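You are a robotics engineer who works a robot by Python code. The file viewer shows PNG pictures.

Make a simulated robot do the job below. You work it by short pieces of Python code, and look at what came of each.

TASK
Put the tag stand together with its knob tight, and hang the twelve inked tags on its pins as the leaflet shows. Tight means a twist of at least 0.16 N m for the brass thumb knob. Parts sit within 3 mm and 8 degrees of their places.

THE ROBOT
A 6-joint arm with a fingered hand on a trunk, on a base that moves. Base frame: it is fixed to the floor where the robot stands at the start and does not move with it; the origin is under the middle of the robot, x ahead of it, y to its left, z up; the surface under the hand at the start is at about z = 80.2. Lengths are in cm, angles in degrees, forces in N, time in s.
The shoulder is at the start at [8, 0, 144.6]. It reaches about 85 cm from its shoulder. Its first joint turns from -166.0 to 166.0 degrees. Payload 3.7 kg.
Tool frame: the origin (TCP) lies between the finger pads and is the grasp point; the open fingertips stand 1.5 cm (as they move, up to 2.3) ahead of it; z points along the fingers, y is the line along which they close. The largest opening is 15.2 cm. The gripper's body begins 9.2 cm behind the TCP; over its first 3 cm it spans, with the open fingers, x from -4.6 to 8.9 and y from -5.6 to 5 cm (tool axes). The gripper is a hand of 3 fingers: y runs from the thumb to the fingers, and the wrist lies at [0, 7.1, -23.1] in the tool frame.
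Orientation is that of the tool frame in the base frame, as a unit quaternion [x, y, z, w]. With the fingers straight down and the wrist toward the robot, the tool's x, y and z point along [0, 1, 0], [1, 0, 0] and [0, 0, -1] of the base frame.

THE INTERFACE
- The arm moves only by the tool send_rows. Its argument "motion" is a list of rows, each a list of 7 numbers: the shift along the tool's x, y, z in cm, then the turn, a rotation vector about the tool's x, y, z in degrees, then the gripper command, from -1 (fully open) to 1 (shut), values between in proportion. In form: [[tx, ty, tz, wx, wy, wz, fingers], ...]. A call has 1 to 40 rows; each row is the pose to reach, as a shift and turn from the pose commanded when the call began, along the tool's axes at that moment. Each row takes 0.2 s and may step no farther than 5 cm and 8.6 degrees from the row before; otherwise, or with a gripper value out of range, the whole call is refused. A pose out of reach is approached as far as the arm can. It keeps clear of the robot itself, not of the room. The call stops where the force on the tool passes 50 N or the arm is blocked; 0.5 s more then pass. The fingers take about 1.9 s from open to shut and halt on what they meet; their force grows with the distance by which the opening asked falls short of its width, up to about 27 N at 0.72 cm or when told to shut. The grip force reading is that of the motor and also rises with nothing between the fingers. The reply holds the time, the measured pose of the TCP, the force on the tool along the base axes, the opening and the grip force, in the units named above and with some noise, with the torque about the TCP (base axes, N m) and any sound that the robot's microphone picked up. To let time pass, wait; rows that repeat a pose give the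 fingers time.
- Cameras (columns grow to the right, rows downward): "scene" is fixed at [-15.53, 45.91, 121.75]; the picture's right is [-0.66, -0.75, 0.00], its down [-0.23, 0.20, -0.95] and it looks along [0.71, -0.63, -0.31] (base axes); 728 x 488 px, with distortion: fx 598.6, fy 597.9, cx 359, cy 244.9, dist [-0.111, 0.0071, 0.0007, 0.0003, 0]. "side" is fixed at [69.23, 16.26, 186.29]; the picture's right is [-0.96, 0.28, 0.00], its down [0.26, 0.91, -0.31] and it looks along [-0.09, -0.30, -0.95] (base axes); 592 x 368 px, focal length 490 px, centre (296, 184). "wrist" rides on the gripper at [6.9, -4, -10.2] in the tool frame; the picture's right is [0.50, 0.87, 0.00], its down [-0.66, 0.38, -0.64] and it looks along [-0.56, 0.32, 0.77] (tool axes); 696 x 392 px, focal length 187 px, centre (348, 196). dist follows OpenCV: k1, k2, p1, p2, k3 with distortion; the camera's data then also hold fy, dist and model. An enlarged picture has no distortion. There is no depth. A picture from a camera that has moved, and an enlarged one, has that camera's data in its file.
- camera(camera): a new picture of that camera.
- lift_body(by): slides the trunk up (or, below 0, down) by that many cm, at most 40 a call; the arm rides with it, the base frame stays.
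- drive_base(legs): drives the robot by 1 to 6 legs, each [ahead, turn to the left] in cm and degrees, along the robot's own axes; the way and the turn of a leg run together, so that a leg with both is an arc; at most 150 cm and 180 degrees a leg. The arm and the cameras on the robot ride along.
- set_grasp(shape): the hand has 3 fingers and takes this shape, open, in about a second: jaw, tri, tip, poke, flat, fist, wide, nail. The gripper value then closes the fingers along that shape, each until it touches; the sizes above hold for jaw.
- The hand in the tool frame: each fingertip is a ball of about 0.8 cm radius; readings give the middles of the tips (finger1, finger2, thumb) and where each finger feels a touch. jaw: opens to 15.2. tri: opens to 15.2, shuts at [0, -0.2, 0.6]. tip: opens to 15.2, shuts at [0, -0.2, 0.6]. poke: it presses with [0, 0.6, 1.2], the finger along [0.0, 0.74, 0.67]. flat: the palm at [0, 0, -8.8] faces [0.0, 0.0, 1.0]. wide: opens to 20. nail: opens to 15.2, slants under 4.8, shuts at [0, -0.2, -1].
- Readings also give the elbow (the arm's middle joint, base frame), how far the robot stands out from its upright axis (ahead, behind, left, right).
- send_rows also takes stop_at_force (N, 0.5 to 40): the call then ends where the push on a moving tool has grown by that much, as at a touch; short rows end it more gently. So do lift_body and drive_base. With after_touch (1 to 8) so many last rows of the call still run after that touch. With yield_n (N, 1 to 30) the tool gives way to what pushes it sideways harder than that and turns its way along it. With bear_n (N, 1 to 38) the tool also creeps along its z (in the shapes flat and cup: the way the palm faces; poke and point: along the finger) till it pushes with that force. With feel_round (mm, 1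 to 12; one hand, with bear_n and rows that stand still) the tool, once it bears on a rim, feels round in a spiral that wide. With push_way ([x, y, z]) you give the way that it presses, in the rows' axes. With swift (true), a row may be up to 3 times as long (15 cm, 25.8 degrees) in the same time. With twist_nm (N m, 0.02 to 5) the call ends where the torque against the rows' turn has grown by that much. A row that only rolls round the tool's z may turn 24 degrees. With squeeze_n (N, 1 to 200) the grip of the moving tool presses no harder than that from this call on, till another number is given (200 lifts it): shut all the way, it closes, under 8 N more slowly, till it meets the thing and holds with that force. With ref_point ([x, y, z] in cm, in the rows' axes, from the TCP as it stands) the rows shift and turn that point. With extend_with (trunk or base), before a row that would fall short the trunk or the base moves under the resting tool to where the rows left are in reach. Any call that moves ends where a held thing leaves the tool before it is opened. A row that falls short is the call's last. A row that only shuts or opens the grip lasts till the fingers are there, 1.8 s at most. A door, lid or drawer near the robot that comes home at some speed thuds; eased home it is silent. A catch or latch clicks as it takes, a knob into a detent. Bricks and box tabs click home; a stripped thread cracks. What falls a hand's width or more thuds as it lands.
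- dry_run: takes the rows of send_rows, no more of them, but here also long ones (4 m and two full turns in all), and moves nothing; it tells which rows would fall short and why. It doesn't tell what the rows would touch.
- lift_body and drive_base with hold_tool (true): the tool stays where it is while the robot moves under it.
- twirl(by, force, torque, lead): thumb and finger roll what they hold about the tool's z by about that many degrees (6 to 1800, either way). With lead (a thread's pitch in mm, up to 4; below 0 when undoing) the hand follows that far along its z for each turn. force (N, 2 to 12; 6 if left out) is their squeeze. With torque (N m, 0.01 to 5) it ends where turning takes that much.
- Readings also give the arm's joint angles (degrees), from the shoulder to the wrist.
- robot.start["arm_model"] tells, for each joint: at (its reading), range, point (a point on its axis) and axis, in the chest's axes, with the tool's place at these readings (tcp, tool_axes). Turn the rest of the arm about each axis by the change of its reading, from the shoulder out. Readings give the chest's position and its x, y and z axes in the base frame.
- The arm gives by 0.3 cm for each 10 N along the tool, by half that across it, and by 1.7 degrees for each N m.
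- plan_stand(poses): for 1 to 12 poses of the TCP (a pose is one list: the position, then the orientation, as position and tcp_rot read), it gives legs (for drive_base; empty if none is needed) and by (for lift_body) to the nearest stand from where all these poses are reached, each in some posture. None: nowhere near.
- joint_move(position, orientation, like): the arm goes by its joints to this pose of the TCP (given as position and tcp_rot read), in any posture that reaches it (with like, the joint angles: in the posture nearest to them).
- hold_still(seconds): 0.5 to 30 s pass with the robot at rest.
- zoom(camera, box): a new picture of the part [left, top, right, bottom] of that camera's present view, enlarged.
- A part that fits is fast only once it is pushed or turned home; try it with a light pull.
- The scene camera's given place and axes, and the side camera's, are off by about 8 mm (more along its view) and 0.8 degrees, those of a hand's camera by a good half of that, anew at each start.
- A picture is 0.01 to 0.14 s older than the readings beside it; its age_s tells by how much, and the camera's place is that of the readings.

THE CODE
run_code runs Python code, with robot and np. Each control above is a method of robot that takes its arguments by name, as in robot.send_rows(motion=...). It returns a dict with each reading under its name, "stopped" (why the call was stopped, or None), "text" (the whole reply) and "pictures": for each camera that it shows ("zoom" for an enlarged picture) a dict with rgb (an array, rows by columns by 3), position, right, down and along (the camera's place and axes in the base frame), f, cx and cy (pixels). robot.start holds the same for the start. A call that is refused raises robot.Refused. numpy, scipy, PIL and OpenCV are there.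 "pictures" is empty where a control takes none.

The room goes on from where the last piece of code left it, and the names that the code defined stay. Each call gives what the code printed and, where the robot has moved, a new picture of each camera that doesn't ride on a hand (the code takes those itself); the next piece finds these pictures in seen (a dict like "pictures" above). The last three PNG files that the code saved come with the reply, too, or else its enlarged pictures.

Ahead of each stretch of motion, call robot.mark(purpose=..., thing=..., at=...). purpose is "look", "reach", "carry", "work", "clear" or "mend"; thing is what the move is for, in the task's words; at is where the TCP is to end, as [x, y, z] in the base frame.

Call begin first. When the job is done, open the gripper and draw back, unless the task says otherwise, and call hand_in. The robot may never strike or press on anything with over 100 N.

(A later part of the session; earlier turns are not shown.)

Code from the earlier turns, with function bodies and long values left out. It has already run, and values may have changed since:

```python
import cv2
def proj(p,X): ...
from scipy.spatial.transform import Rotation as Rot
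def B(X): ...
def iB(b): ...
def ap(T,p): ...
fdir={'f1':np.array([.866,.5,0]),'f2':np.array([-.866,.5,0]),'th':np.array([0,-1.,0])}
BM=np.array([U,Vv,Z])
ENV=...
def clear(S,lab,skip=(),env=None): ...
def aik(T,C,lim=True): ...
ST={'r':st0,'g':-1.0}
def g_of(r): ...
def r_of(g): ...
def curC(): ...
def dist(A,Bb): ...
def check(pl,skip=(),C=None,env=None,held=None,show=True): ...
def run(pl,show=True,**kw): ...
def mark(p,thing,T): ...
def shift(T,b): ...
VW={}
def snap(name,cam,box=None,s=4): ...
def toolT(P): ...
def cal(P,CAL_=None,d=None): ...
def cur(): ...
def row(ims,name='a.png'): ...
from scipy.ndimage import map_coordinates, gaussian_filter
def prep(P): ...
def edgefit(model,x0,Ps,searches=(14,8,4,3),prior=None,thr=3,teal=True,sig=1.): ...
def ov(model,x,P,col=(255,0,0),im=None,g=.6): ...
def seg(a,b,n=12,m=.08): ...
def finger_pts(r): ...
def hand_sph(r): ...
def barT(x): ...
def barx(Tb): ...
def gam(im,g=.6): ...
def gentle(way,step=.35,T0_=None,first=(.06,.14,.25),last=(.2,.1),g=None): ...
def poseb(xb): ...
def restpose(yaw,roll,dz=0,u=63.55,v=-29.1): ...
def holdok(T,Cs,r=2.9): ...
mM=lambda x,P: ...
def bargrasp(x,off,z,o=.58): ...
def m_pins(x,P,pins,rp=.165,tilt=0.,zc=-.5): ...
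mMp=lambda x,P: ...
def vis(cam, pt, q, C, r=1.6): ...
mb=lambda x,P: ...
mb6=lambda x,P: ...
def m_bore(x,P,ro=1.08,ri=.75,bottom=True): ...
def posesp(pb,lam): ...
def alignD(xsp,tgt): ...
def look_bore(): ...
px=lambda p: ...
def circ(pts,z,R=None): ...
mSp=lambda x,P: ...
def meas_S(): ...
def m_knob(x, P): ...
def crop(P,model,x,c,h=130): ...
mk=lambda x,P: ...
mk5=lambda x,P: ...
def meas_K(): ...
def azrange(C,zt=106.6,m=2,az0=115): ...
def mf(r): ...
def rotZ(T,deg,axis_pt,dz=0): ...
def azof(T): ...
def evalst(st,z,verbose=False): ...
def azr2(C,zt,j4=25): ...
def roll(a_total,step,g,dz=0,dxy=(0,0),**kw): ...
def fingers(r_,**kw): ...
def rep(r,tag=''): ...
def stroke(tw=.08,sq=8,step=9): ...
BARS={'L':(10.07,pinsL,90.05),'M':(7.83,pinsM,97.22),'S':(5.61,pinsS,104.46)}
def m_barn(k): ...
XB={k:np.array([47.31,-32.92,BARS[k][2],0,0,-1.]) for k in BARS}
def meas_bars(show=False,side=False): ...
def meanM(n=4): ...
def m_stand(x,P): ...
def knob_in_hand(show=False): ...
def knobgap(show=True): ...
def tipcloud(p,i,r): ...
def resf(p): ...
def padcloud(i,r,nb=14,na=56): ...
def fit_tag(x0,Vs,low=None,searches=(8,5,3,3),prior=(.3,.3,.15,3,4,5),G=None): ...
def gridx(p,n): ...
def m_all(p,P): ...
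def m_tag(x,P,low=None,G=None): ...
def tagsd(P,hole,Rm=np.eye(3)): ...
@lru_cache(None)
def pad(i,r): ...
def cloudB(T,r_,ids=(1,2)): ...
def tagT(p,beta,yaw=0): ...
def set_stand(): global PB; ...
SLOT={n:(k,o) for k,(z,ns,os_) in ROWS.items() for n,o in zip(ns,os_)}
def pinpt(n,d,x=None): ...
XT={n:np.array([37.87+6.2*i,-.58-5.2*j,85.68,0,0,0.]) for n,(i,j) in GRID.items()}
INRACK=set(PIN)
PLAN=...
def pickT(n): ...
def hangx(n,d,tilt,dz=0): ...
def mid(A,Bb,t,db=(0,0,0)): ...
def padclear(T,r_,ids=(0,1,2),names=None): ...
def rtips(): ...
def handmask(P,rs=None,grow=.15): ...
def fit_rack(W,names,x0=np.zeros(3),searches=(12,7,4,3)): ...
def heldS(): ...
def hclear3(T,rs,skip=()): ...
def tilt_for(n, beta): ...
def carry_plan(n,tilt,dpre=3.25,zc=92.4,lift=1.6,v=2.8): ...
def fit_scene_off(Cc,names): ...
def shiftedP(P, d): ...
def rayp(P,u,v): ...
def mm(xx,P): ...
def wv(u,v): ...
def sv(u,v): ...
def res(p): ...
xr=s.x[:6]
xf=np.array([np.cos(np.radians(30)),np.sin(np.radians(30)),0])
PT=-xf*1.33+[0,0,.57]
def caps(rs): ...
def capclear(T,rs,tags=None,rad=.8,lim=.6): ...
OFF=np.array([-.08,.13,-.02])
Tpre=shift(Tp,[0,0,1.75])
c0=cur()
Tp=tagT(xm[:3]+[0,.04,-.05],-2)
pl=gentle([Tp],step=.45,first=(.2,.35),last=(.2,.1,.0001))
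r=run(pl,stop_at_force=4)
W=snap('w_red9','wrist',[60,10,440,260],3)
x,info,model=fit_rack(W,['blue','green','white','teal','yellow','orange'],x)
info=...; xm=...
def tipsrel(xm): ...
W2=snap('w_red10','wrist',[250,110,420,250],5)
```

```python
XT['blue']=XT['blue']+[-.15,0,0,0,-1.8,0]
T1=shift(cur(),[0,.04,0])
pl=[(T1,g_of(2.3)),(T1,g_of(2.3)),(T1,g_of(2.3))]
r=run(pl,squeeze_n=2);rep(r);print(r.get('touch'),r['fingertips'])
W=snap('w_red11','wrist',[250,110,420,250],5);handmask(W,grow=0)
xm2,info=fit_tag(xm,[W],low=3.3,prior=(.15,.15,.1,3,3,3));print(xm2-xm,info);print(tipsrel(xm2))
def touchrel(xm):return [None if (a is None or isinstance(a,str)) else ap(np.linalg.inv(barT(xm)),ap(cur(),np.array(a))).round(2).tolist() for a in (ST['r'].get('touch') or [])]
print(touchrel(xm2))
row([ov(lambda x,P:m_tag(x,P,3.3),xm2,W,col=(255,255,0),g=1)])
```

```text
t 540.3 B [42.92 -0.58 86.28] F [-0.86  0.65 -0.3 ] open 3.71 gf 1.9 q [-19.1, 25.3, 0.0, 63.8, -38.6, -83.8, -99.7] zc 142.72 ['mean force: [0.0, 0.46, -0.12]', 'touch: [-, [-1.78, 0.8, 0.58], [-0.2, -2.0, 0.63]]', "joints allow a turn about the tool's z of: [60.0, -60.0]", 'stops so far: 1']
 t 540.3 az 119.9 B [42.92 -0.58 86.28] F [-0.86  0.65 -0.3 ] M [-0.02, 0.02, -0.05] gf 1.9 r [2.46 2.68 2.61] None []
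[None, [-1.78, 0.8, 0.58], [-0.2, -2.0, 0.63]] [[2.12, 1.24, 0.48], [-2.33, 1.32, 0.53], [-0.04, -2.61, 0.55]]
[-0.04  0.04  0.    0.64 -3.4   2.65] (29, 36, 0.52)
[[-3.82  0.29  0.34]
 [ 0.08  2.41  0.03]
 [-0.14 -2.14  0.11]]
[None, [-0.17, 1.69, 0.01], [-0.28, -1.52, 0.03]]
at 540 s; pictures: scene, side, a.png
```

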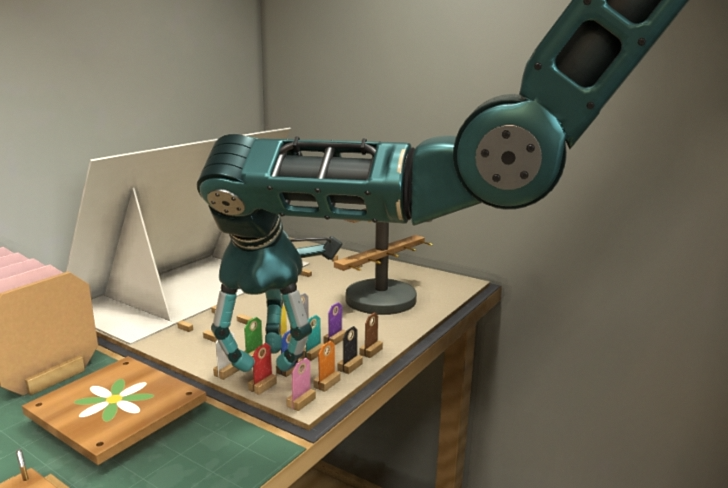

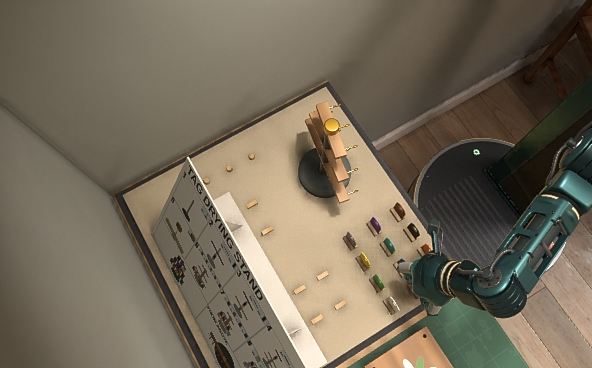

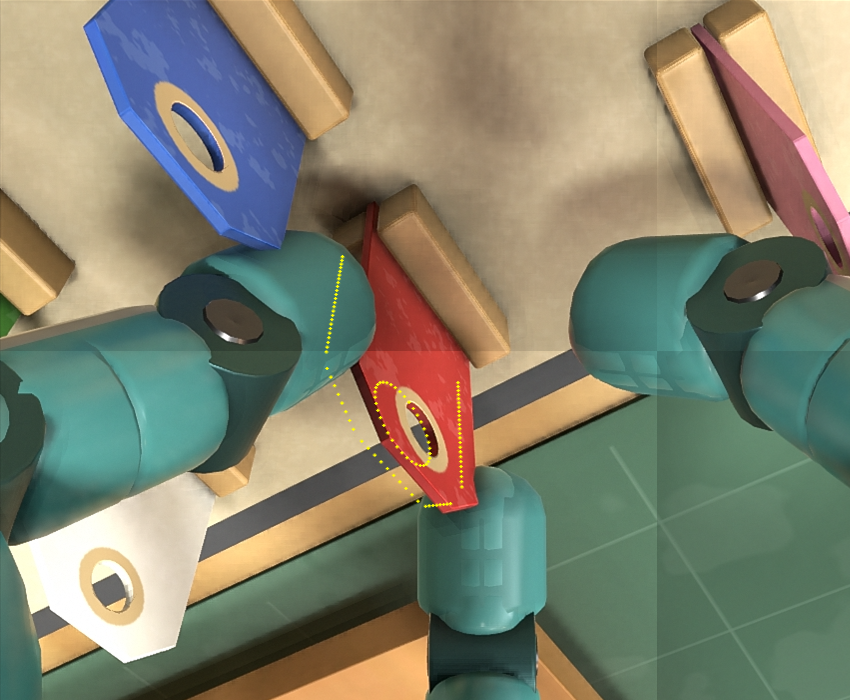

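```python
def x_from_touch():
    # rough tag pose in the tool frame from the two touch points
    t=ST['r']['touch'];a,b=np.array(t[1]),np.array(t[2]);return (a+b)/2,a-b
def fit_held(Hb0,W,low=3.3,prior=(.15,.12,.12,3,4,3),searches=(14,8,5,3)):
    T=toolT(W);x0=barx(T@Hb0);xm,info=fit_tag(x0,[W],low=low,prior=prior,searches=searches);return np.linalg.inv(T)@barT(xm),xm,info
Hb0=np.linalg.inv(toolT(VW['w_red10']))@barT(xm);print('before',Hb0[:3,3],Hb0[:3,3]@xf)
H1=Hb0.copy();H1[:3,3]+=.2*xf
Hb,xm2,info=fit_held(H1,W);print(Hb[:3,3],Hb[:3,3]@xf,xm2,info);print(tipsrel(xm2),touchrel(xm2))
W2=snap('w_red12','wrist',[300,150,380,230],6)
row([cv2.resize(ov(lambda x,P:m_tag(x,P,3.3),xm2,W2,col=(255,255,0),g=.8),None,fx=1.8,fy=1.8),cv2.resize(gam(snap('Cs2','scene',[205,315,326,396],6)['rgb'][100:,150:600],.8),None,fx=1.8,fy=1.8)])
```

```text
before [-1.2  -0.63  0.54] -1.358941301714294
[-1.04 -0.5   0.53] -1.14871800825689 [43.94 -0.59 85.82  1.12 -0.43 -0.15] (59, 63, 0.58)
[[-3.6  -0.07  0.22]
 [ 0.21  2.22 -0.06]
 [ 0.19 -2.32  0.01]] [None, [-0.01, 1.5, -0.08], [0.02, -1.72, -0.07]]
at 540 s; pictures: a.png
```

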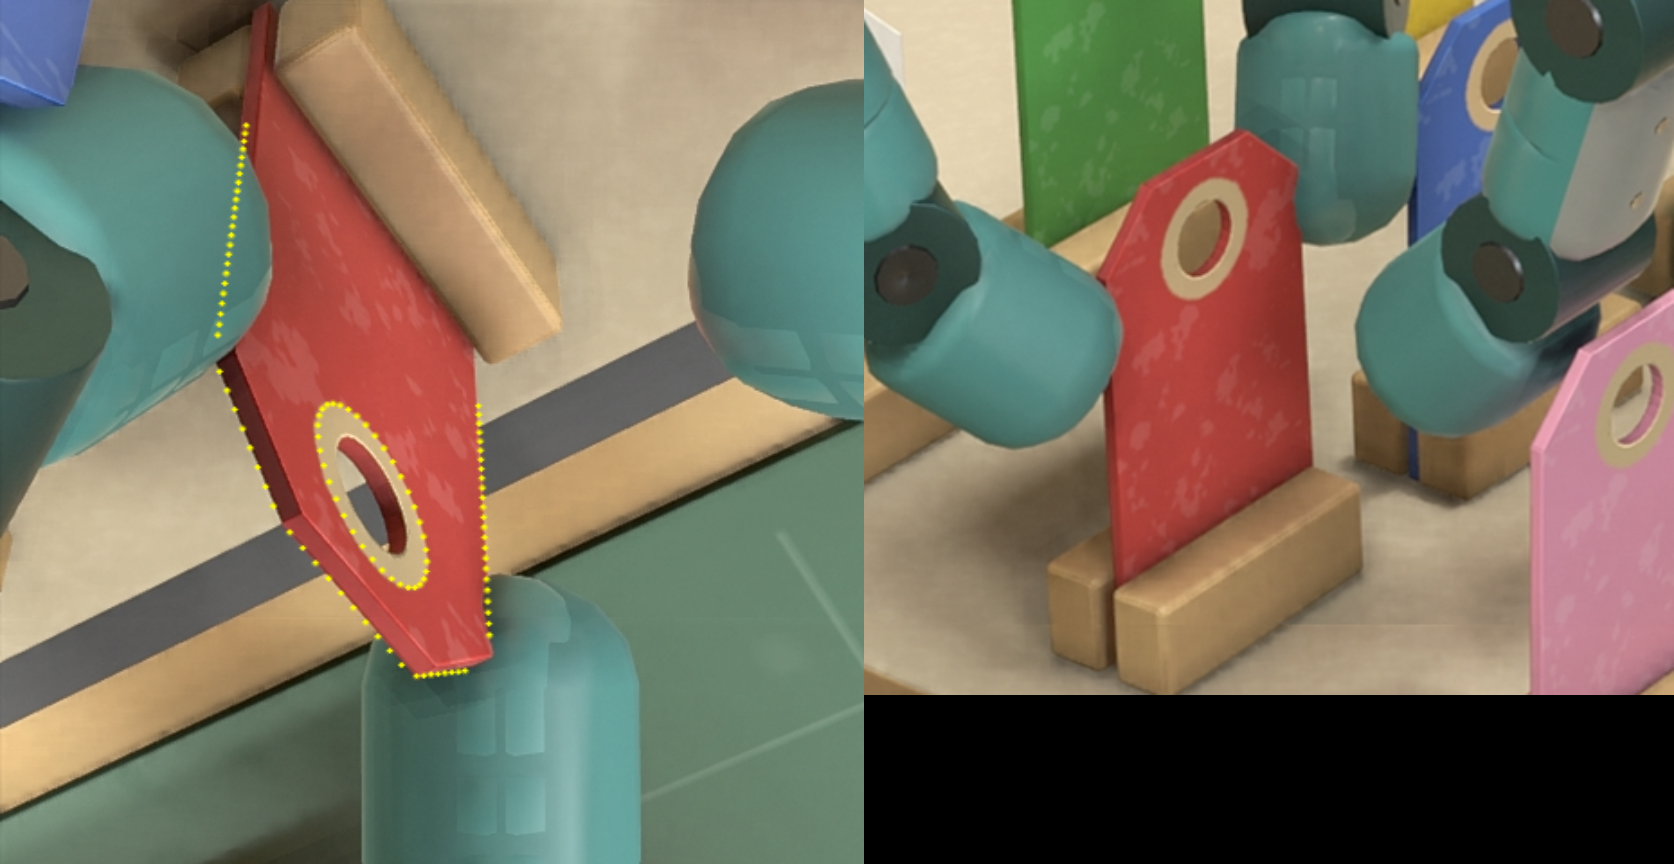

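```python
mark('carry','red tag',poseb(hangx('red',1.0,16)))
T0=cur();pl=[(shift(T0,[0,0,z]),ST['g']) for z in(.1,.25,.45,.6,.65)]
r=run(pl);rep(r);print(r.get('touch'),r['fingertips'])
W=snap('w_red13','wrist',[280,120,396,235],6);handmask(W,grow=-.05)
Hb1,xm2,info=fit_held(Hb,W);print(Hb1[:3,3],Hb1[:3,3]@xf,xm2,info);print(tipsrel(xm2),touchrel(xm2))
row([ov(lambda x,P:m_tag(x,P,3.3),xm2,W,col=(255,255,0),g=.8)])
```

```text
t 541.7 B [42.9  -0.78 86.96] F [ 0.67  0.54 -0.4 ] open 3.71 gf 1.5 q [-19.0, 25.0, 0.0, 65.9, -38.5, -85.1, -101.0] zc 142.72 ['touch: [-, [-1.79, 0.82, 0.59], [-0.18, -2.0, 0.51]]', "joints allow a turn about the tool's z of: [60.0, -60.0]", 'stops so far: 1']
 t 541.7 az 119.9 B [42.9  -0.78 86.96] F [ 0.67  0.54 -0.4 ] M [0.0, 0.03, -0.03] gf 1.5 r [2.34 2.68 2.61] None []
[None, [-1.79, 0.82, 0.59], [-0.18, -2.0, 0.51]] [[1.99, 1.23, 0.55], [-2.33, 1.32, 0.53], [-0.04, -2.61, 0.55]]
[-1.02 -0.5   0.52] -1.1370236111514516 [44.03 -0.59 86.46  0.93 -0.69 -0.26] (57, 63, 0.39)
[[-3.47 -0.01  0.15]
 [ 0.21  2.23 -0.06]
 [ 0.21 -2.32 -0.01]] [None, [-0.01, 1.53, -0.09], [0.02, -1.72, 0.03]]
at 542 s; pictures: scene, side, a.png
```

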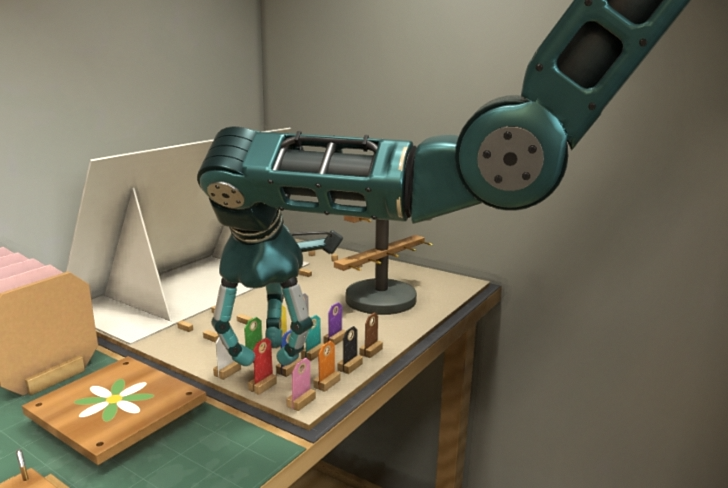

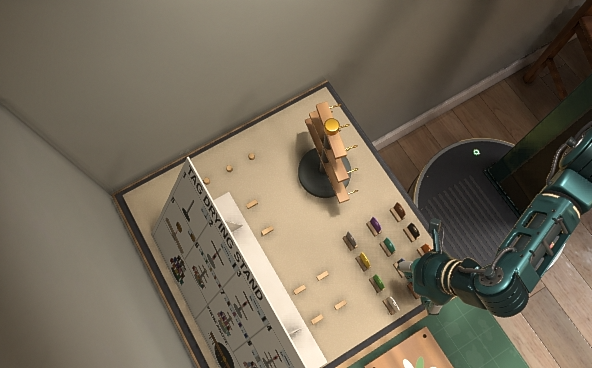

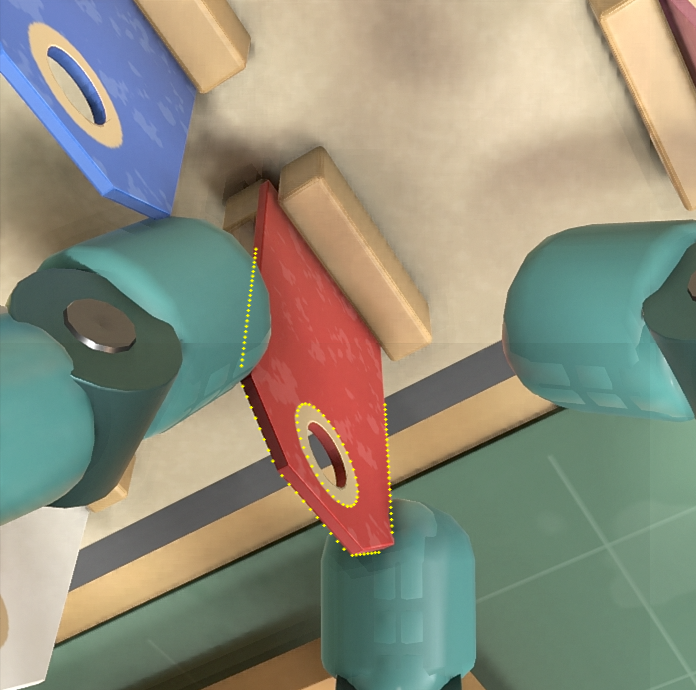

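```python
Hb=Hb1;INRACK.discard('red');ENV.pop('red',None)
def capenv(T,rs,top=5):
    S=[];lab=[]
    for f,A in caps(rs):
        S+=[list(a)+[.8 if i<12 else .95] for i,a in enumerate(A)];lab+=[f+('t' if i<4 else 'd' if i<12 else 'm') for i in range(len(A))]
    H,l2=hand_sph(list(rs) if not np.isscalar(rs) else rs);k=[i for i,l in enumerate(l2) if not(l[-1].isdigit() and int(l[-1])>4)]
    S=np.vstack([S,H[k]]);lab+=[l2[i] for i in k];S[:,:3]=ap(T,S[:,:3]);return clear(S,lab)[:top]
n='red'
for b in(12,14,16,18,20,22):
    tl=tilt_for(n,b);T=poseb(hangx(n,1.15,tl));print(b,tl,capenv(T,[2.3,2.65,2.65],4),capenv(shift(T,[0,0,-.15]),3.0,3),aik(T,curC()).round())
```

```text
12 15.0 [(0.0, 'barM', 'th3'), (0.03, 'barL', 'thd'), (0.33, 'pM3', 'th1'), (0.57, 'pL3', 'thd')] [(-0.14, 'barL', 'thd'), (0.03, 'barM', 'th3'), (0.29, 'pL3', 'thd')] [  10.   17.   81.  -37.  -68. -112.]
14 17.0 [(0.05, 'barL', 'thd'), (0.16, 'barM', 'th3'), (0.32, 'pM3', 'th1'), (0.58, 'pL3', 'thd')] [(-0.11, 'barL', 'thd'), (0.18, 'barM', 'th3'), (0.3, 'pL3', 'thd')] [  10.   16.   82.  -38.  -66. -111.]
16 19.0 [(0.07, 'barL', 'thd'), (0.3, 'pM3', 'th1'), (0.34, 'barM', 'th3'), (0.59, 'pL3', 'thd')] [(-0.09, 'barL', 'thd'), (0.31, 'pL3', 'thd'), (0.32, 'pM3', 'th1')] [  10.   15.   84.  -39.  -65. -109.]
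18 21.0 [(0.1, 'barL', 'thd'), (0.29, 'pM3', 'th1'), (0.52, 'barM', 'th3'), (0.59, 'pL3', 'thd')] [(-0.06, 'barL', 'thd'), (0.31, 'pM3', 'th1'), (0.32, 'pL3', 'thd')] [  10.   13.   85.  -39.  -63. -108.]
20 23.0 [(0.12, 'barL', 'tht'), (0.29, 'pM3', 'th1'), (0.6, 'pL3', 'thd'), (0.72, 'barM', 'th3')] [(-0.03, 'barL', 'thd'), (0.32, 'pM3', 'th1'), (0.33, 'pL3', 'thd')] [  10.   12.   86.  -40.  -61. -106.]
22 25.0 [(0.14, 'barL', 'tht'), (0.35, 'pM3', 'th1'), (0.6, 'pL3', 'thd'), (0.92, 'barM', 'th3')] [(-0.01, 'barL', 'tht'), (0.34, 'pL3', 'thd'), (0.38, 'pM3', 'th1')] [  10.   11.   86.  -41.  -59. -104.]
at 542 s; pictures: none, as the robot has not moved
```

```python
n='red';tl=17.5
pl=carry_plan(n,tl,lift=1.0,zc=92.5)
o,bad=check(pl[4:],skip=(n,'h'+n),held=heldS())
if not bad and o[0][0]>.3:
    r=run(pl);rep(r);print(r.get('touch'),r['fingertips'])
    print(B(cur()[:3,3])-B(pl[-1][0][:3,3]),dist(cur(),pl[-1][0]))
    W=snap('w_red14','wrist',[150,20,460,270],4);handmask(W,grow=0)
    xe=barx(cur()@Hb)
    im=ov(lambda x,P:m_tag(x,P),xe,W,col=(255,255,0),g=1);im=ov(m_barn('L'),XB['L'],W,im=im,col=(0,0,255))
    row([im])
```

```text
rows 13 unreach [] clear [(0.47, 'pL3', 'th', 11), (0.59, 'pL4', 'held', 11), (0.92, 'pM3', 'th', 11), (0.98, 'blue', 'held', 1), (0.98, 'pL4', 'f2', 11)]
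  qmin [ -18.    8.   78.  -40.  -94. -115.] qmax [  10.   24.   98.  -37.  -67. -107.] maxstep [4. 2. 6. 1. 5. 2.]
t 545.7 B [ 42.71 -23.29  89.67] F [-0.83  0.74  0.7 ] open 3.71 gf 2.1 q [10.0, 11.8, 0.0, 87.9, -37.9, -67.2, -111.1] zc 142.72 ['touch: [-, [-1.81, 0.81, 0.52], [-0.18, -2.02, 0.68]]', "joints allow a turn about the tool's z of: [90.0, -40.0]", 'stops so far: 1']
 t 545.7 az 108.8 B [ 42.71 -23.29  89.67] F [-0.83  0.74  0.7 ] M [0.0, 0.0, 0.03] gf 2.1 r [2.34 2.68 2.61] None []
[None, [-1.81, 0.81, 0.52], [-0.18, -2.02, 0.68]] [[1.99, 1.23, 0.55], [-2.33, 1.32, 0.53], [-0.04, -2.61, 0.55]]
[0.07 0.02 0.01] (np.float64(0.07459325270196805), np.float64(0.06604014160849044))
at 546 s; pictures: scene, side, a.png
```

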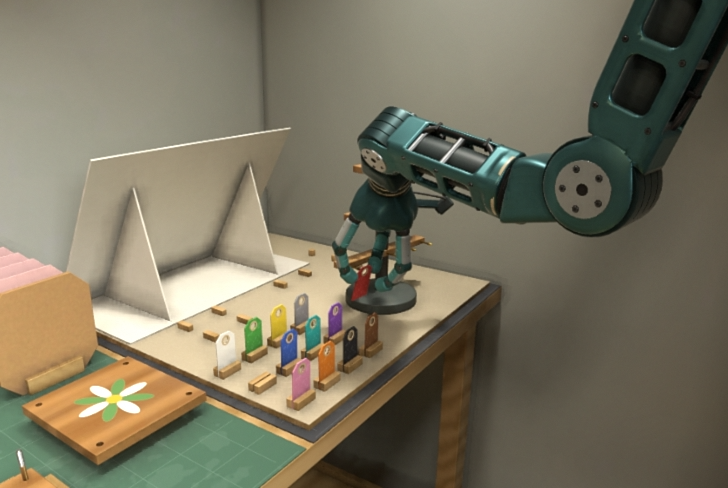

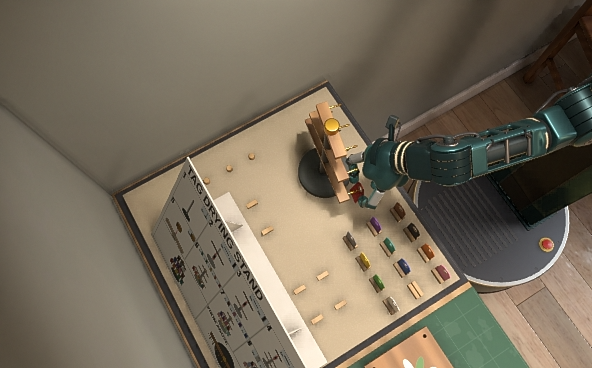

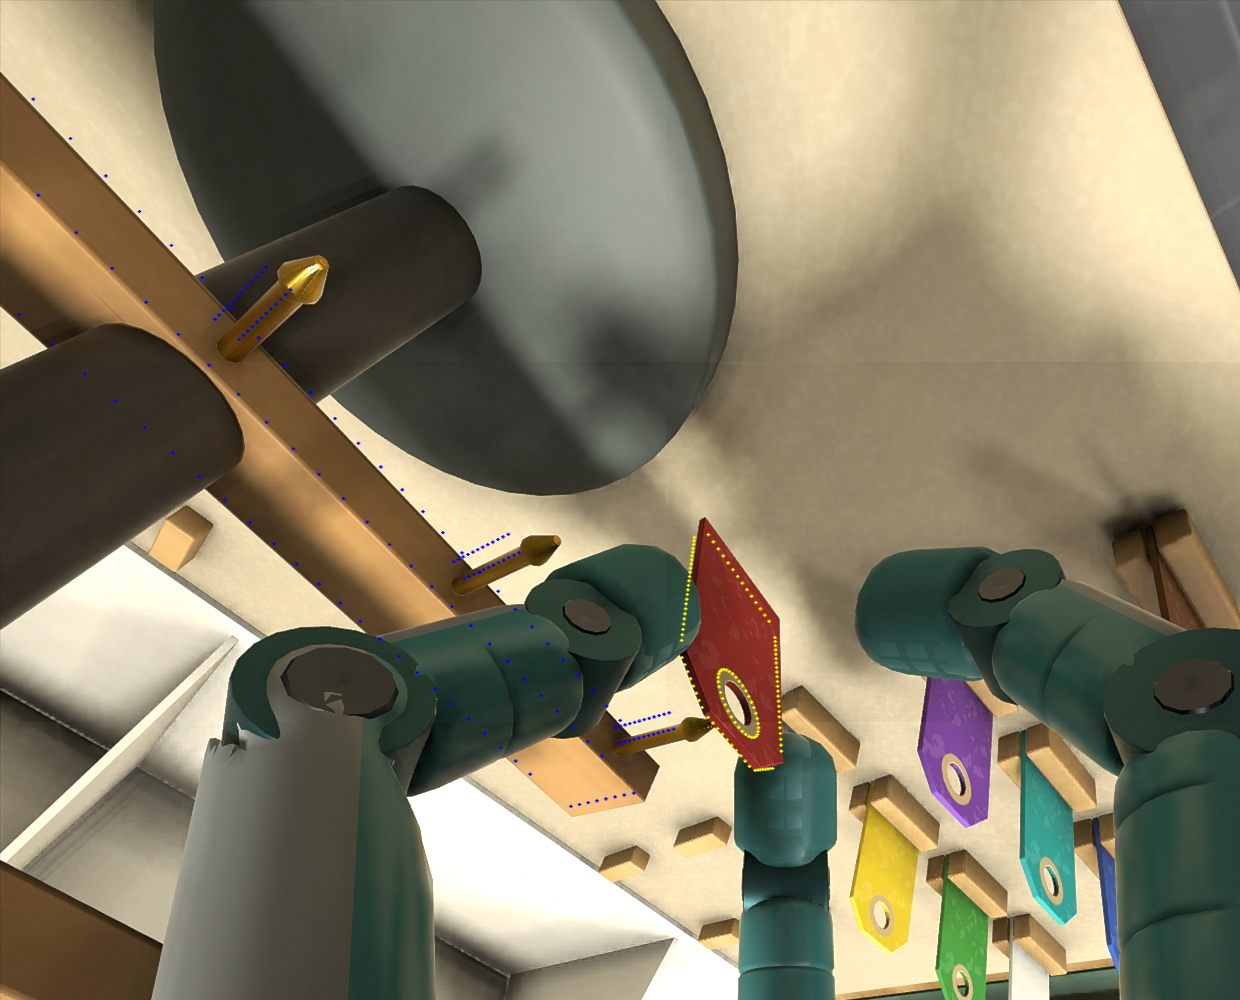

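```python
PINP=np.array([[0.25,.165],[1.6,.165]])
def m_bar2(k,ys=None):
    hl,pins,_=BARS[k]
    def m(x,P):
        T=barT(x);c=P['bc'];out=[];n_=int(hl*8)
        E=[([-1.095,-hl,0],[-1.095,hl,0],n_)]
        if c[0]<-1.095:E.append(([-1.095,-hl,-1],[-1.095,hl,-1],n_))
        if c[2]>0:E+=[([1.095,-hl,0],[1.095,hl,0],n_),([-1.095,hl,0],[1.095,hl,0],14),([-1.095,-hl,0],[1.095,-hl,0],14)]
        else:E+=[([1.095,-hl,-1],[1.095,hl,-1],n_)]
        if c[0]<-1.095:E+=[([-1.095,hl,0],[-1.095,hl,-1],8),([-1.095,-hl,0],[-1.095,-hl,-1],8)]
        for a,b,n in E:out.append(ap(T,seg(np.array(a,float),np.array(b,float),n,.03)))
        for y in pins:
            a=np.array([-1.095-.3,y,-.5]);b=np.array([-1.095-1.55,y,-.5]);nn=np.cross(b-a,c-a);nn/=np.linalg.norm(nn)
            for s in(-1,1):out.append(ap(T,seg(a+s*.165*nn,b+s*.165*nn,20,0.)))
        return [q for q,ok in zip(out,P.get('bok') or [True]*len(out)) if ok]
    return m
def fit_bar(k,W,x0=None,searches=(20,10,5,3),prior=(.3,.3,.3,.4,.4,1.)):
    x0=XB[k] if x0 is None else x0;Pc=cal(W);W['bc']=ap(np.linalg.inv(barT(x0)),Pc['position']);W['bok']=None
    m=m_bar2(k)
    def mm(x,P):
        cs=m(x,P);return [c[i] for c,i in zip(cs,keep) if i.sum()>=3]
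    keep=[]
    for c in m(x0,W):
        z=(c-Pc['position'])@Pc['along'];uv=proj(Pc,c);H,W_=W['rgb'].shape[:2]
        keep.append((z>2)&(uv[:,0]>0)&(uv[:,1]>0)&(uv[:,0]<W_)&(uv[:,1]<H))
    x,info=edgefit(mm,x0,[W],searches=searches,prior=list(prior),teal=False);return x,info,mm
def pin_err(n,xb,xt):
    k,o=SLOT[n];h=ap(np.linalg.inv(barT(xb)),iB(xt[:3]));return np.array([-1.095-h[0],h[1]-o,h[2]+.5])
W=snap('w_red15','wrist',[150,40,400,240],5);handmask(W,grow=0)
xb,info,mm=fit_bar('L',W);print(xb-XB['L'],info)
Hb2,xt,info=fit_held(Hb,W,low=None,prior=(.1,.1,.1,3,6,3));print(xt,info,Hb2[:3,3]-Hb[:3,3])
print('d,y,z',pin_err('red',xb,xt))
row([ov(lambda x,P:m_tag(x,P),xt,W,col=(255,255,0),im=ov(mm,xb,W,g=.8,col=(0,0,255)))])
```

```text
[-0.2   0.14  0.26  0.04  0.62 -0.1 ] (160, 165, 0.66)
[ 43.95 -23.41  89.5   -3.06 -14.76 -10.14] (88, 92, 0.53) [-0.    0.01  0.01]
d,y,z [ 2.97 -0.07 -0.3 ]
at 546 s; pictures: a.png
```

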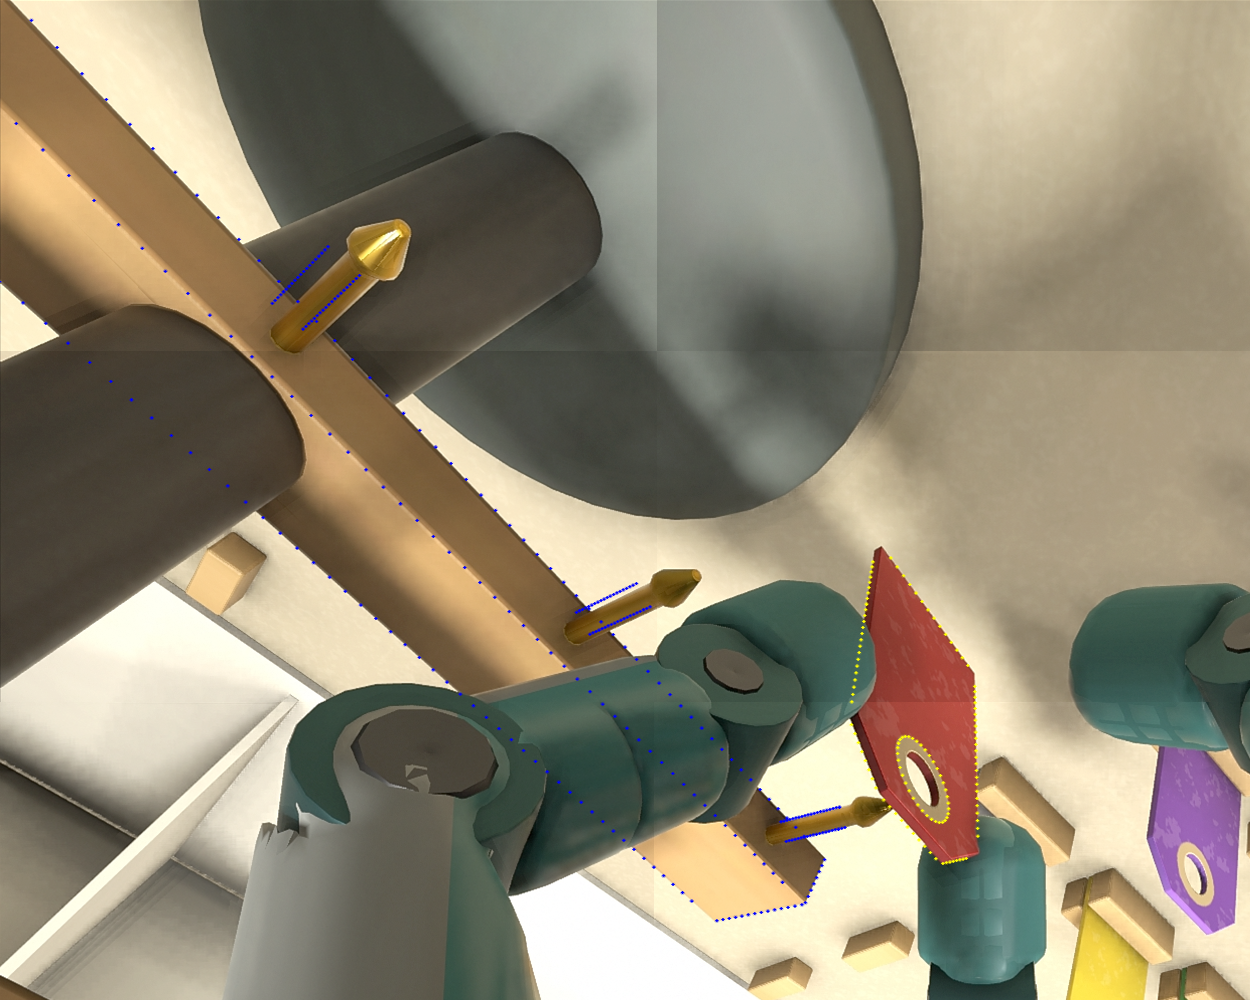

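```python
def coarse(model,x0,P,rng=.5,st=.07,blur=2.):
    # translation search on edge strength along the model's normals
    Pc=cal(prep(P));G=P['G'];gx=np.gradient(G,axis=1);gy=np.gradient(G,axis=0)
    cs=model(x0,Pc);X=np.vstack(cs);tn=np.vstack([np.gradient(proj(Pc,c),axis=0) for c in cs]);tn/=np.linalg.norm(tn,axis=1)[:,None]+1e-9;nr=np.c_[-tn[:,1],tn[:,0]]
    J=[gaussian_filter(a,blur) for a in((gx*gx).sum(2),(gx*gy).sum(2),(gy*gy).sum(2))];H,W_=G.shape[:2]
    if 'mask' in P:
        uv=proj(Pc,X);k=P['mask'](uv[:,0],uv[:,1]);X=X[k];nr=nr[k]
    g=np.arange(-rng,rng+1e-6,st);D=np.array(np.meshgrid(g,g,g,indexing='ij')).reshape(3,-1).T
    uv=proj(Pc,X[None]+(D@BM)[:,None]);u=np.clip(np.round(uv[...,0]).astype(int),0,W_-1);v=np.clip(np.round(uv[...,1]).astype(int),0,H-1)
    e=J[0][v,u]*nr[:,0]**2+2*J[1][v,u]*nr[:,0]*nr[:,1]+J[2][v,u]*nr[:,1]**2
    s=np.minimum(np.sqrt(np.maximum(e,0)),10).mean(1);i=s.argmax();return x0+np.r_[D[i],0,0,0],s[i]
def fit_bar(k,W,x0=None,searches=(8,5,3),prior=(.3,.3,.3,.3,.3,1.),rng=.5):
    x0=XB[k] if x0 is None else x0;Pc=cal(W);W['bc']=ap(np.linalg.inv(barT(x0)),Pc['position']);W['bok']=None
    m=m_bar2(k);keep=[]
    def mm(x,P):
        cs=m(x,P);return [c[i] for c,i in zip(cs,keep) if i.sum()>=3]
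    for c in m(x0,W):
        z=(c-Pc['position'])@Pc['along'];uv=proj(Pc,c);H,W_=W['rgb'].shape[:2]
        keep.append((z>2)&(uv[:,0]>0)&(uv[:,1]>0)&(uv[:,0]<W_)&(uv[:,1]<H))
    x1,s=coarse(mm,x0,W,rng,rng/9)
    x,info=edgefit(mm,x1,[W],searches=searches,prior=list(prior),teal=False);return x,info,mm
xb,info,mm=fit_bar('L',W);print(xb-XB['L'],info);print('d,y,z',pin_err('red',xb,xt))
im=ov(lambda x,P:m_tag(x,P),xt,W,col=(255,255,0),im=ov(mm,xb,W,g=.8,col=(0,0,255)));row([im],'a.png')
Cc=snap('Cs','scene',[320,225,440,305],6);Ss=snap('Ss','side',[310,150,400,210],6)
row([gam(Cc['rgb'],.7),gam(Ss['rgb'],.7)],'b.png')
```

```text
[-0.06  0.22  0.17 -0.13  0.   -0.19] (199, 200, 0.46)
d,y,z [ 3.11 -0.18 -0.15]
at 546 s; pictures: a.png, b.png
```

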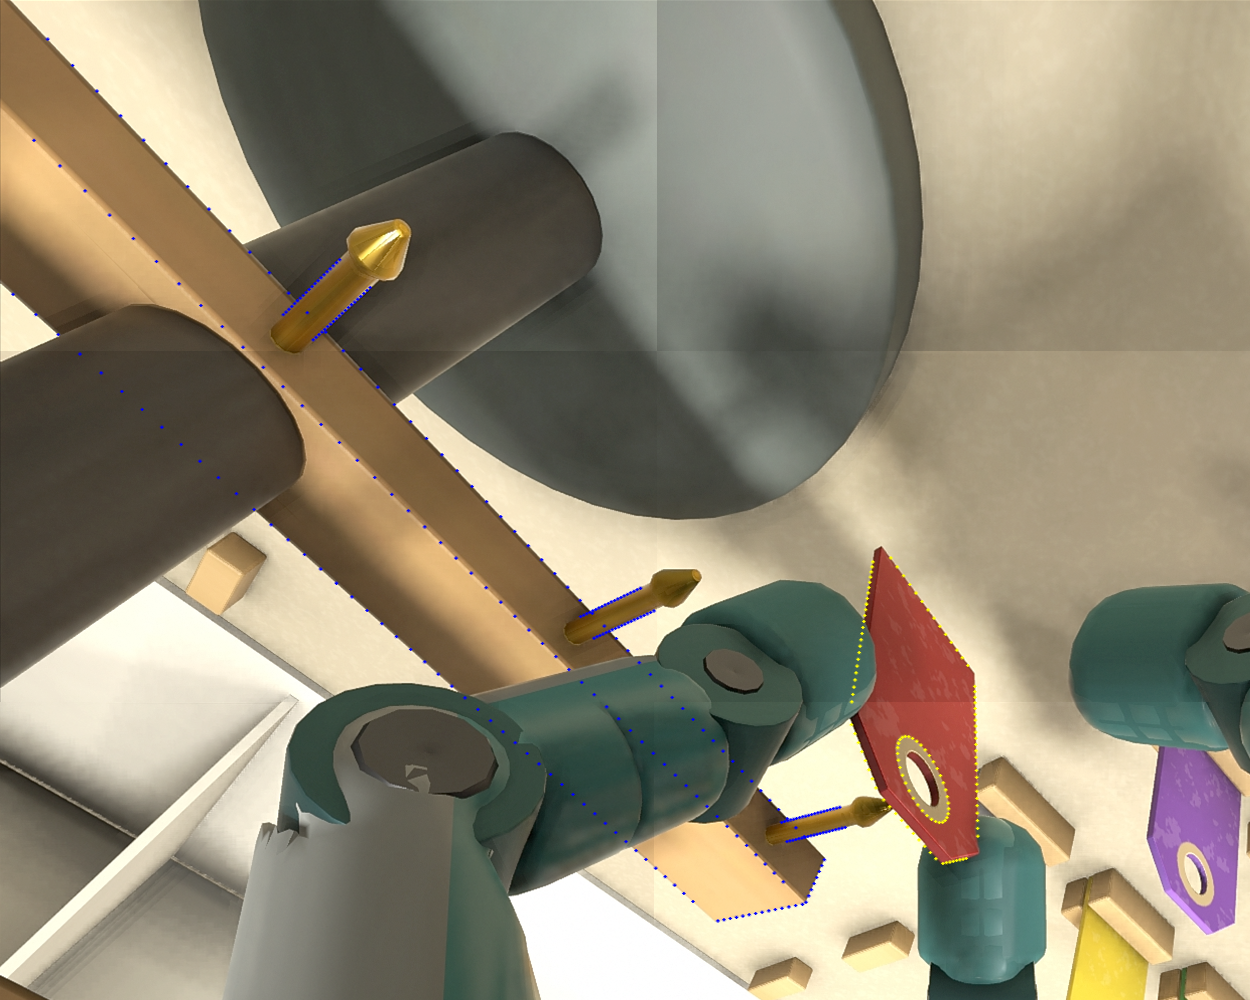

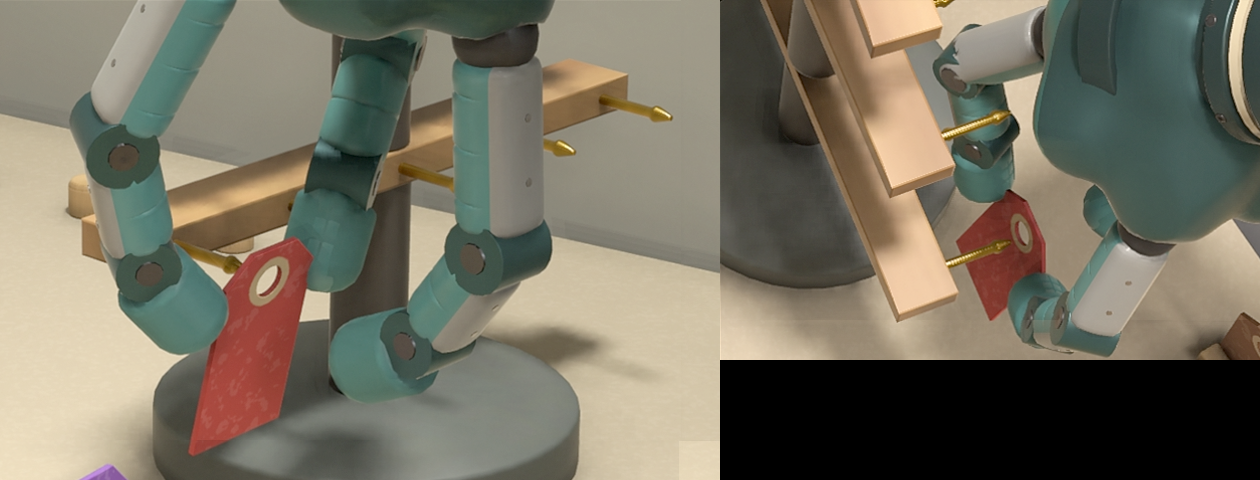

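```python
def along_pin(n,xb,xt,d,y=0,z=0,T0=None):
    # tool pose that puts the hole at (d,y,z) relative to the pin, keeping the hand's turn
    k,o=SLOT[n];T=(cur() if T0 is None else T0).copy();T[:3,3]+=ap(barT(xb),np.array([-1.095-d,o+y,-.5+z]))-iB(xt[:3]);return T
def look(n,box=(150,40,400,240),xb0=None,show=True,rng=.4):
    global Hb
    k=SLOT[n][0];W=snap('w_last','wrist',list(box),5);handmask(W,grow=0)
    xb,i1,mm=fit_bar(k,W,xb0,rng=rng)
    Hb,xt,i2=fit_held(Hb,W,low=None,prior=(.1,.1,.1,3,6,3),searches=(10,6,4,3))
    e=pin_err(n,xb,xt);Rr=np.degrees(Rot.from_matrix(barT(xb)[:3,:3].T@barT(xt)[:3,:3]).as_rotvec())
    print('bar',xb-XB[k],i1,'tag',i2,'hole in hand',Hb[:3,3],'\n d,y,z',e,'tag turn',Rr)
    if show:row([ov(lambda x,P:m_tag(x,P),xt,W,col=(255,255,0),im=ov(mm,xb,W,g=.8,col=(0,0,255)))],'a.png')
    return xb,xt,e
Hb=Hb2
Ta=along_pin('red',xb,xt,2.8,0,0);Tb_=along_pin('red',xb,xt,2.4,0,0)
pl=gentle([Ta,Tb_],step=.22,first=(.1,.18),last=(.15,.08,.0001))
r=run(pl);print(r.get('touch'))
xb,xt,e=look('red',xb0=xb)
```

```text
t 547.1 B [ 43.52 -23.22  89.79] F [-0.31 -0.75  0.4 ] open 3.71 gf 2.2 q [9.8, 13.1, 0.0, 86.4, -38.1, -67.1, -110.8] zc 142.72 ['touch: [-, [-1.78, 0.79, 0.62], [-0.33, -2.01, 0.65]]', "joints allow a turn about the tool's z of: [100.0, -40.0]", 'stops so far: 1']
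[None, [-1.78, 0.79, 0.62], [-0.33, -2.01, 0.65]]
bar [-0.17  0.27  0.02 -0.12 -0.05 -0.18] (199, 204, 0.48) tag (87, 92, 0.44) hole in hand [-1.03 -0.49  0.54] 
 d,y,z [ 2.32 -0.04 -0.06] tag turn [ -1.6  -15.01   0.35]
at 547 s; pictures: scene, side, a.png
```

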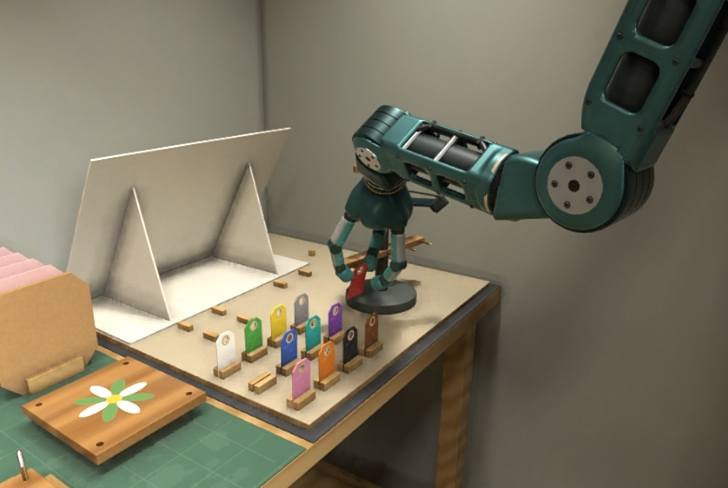

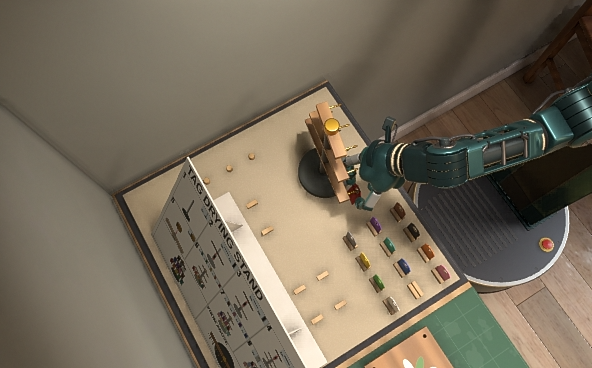

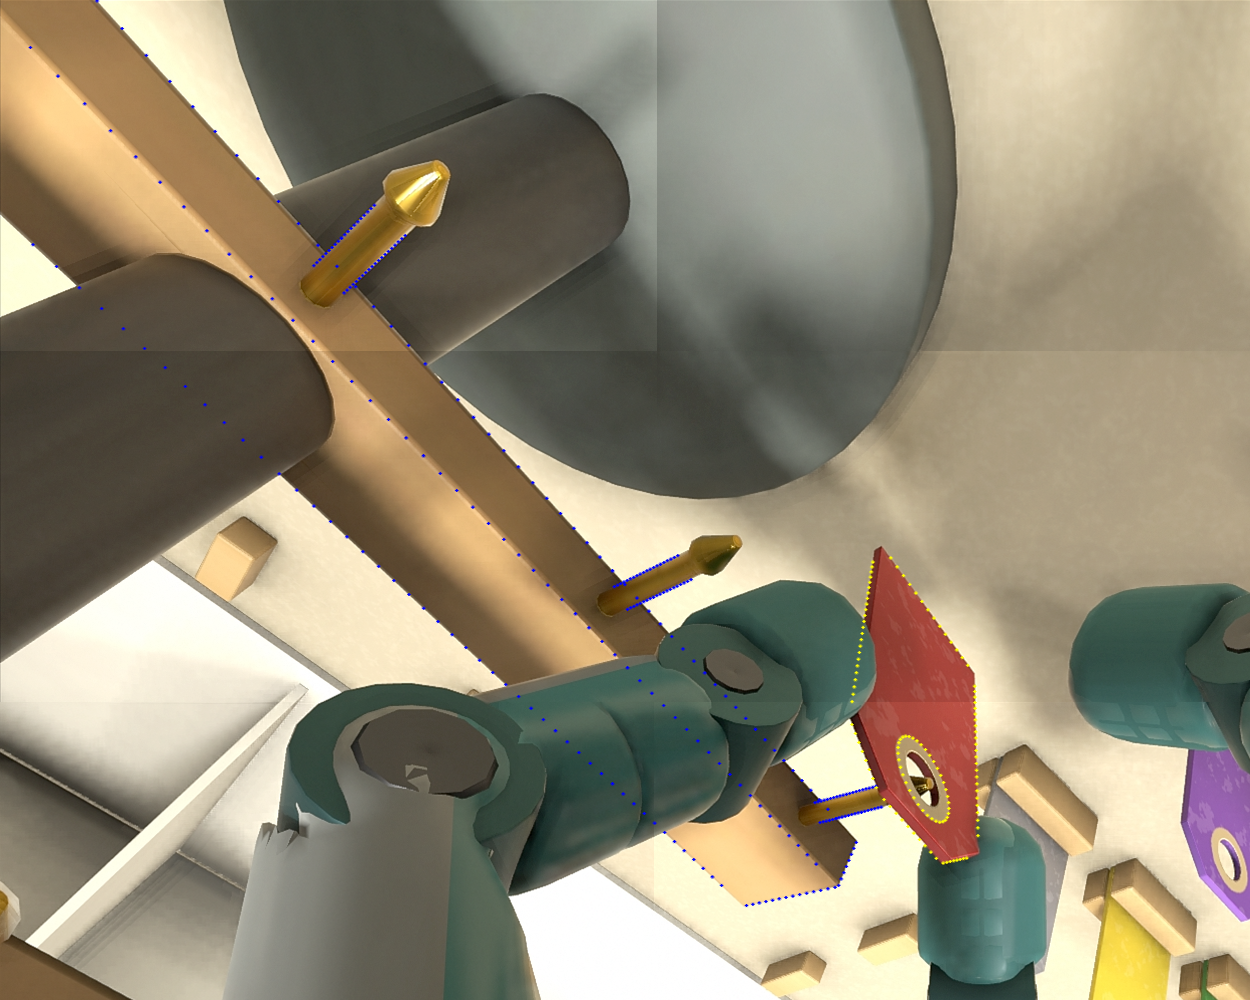

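```python
Ta=along_pin('red',xb,xt,1.55,0,0);Tb_=along_pin('red',xb,xt,1.17,0,-.14)
pl=gentle([Ta,Tb_],step=.26,first=(.12,.2),last=(.15,.08,.0001))
r=run(pl,stop_at_force=3);print(r.get('touch'),r['fingertips'])
xb,xt,e=look('red',xb0=xb)
Ss=snap('Ss','side',[310,150,400,210],6);Cc=snap('Cs','scene',[320,225,440,305],6);row([gam(Cc['rgb'],.7),gam(Ss['rgb'],.7)],'b.png')
print([ap(np.linalg.inv(barT(xb)),ap(cur(),np.array(p))) for p in r['fingertips']])
```

```text
t 548.9 B [ 44.64 -23.3   89.84] F [-0.03 -0.51  0.5 ] open 3.71 gf 2.2 q [9.6, 15.1, 0.0, 83.4, -38.5, -66.5, -109.8] zc 142.72 ['touch: [-, [-1.75, 0.75, 0.58], [-0.25, -2.0, 0.57]]', "joints allow a turn about the tool's z of: [300.0, -40.0]", 'stops so far: 1']
[None, [-1.75, 0.75, 0.58], [-0.25, -2.0, 0.57]] [[1.99, 1.23, 0.55], [-2.33, 1.32, 0.53], [-0.04, -2.61, 0.55]]
bar [-0.13  0.19  0.12 -0.13  0.02 -0.14] (188, 196, 0.55) tag (82, 89, 0.5) hole in hand [-1.03 -0.49  0.54] 
 d,y,z [ 1.19  0.15 -0.12] tag turn [ -1.57 -14.92   0.38]
[array([-5.65,  8.96, -1.5 ]), array([-2.08, 11.21, -0.58]), array([-2.09,  6.66, -0.55])]
at 549 s; pictures: scene, side, a.png, b.png
```

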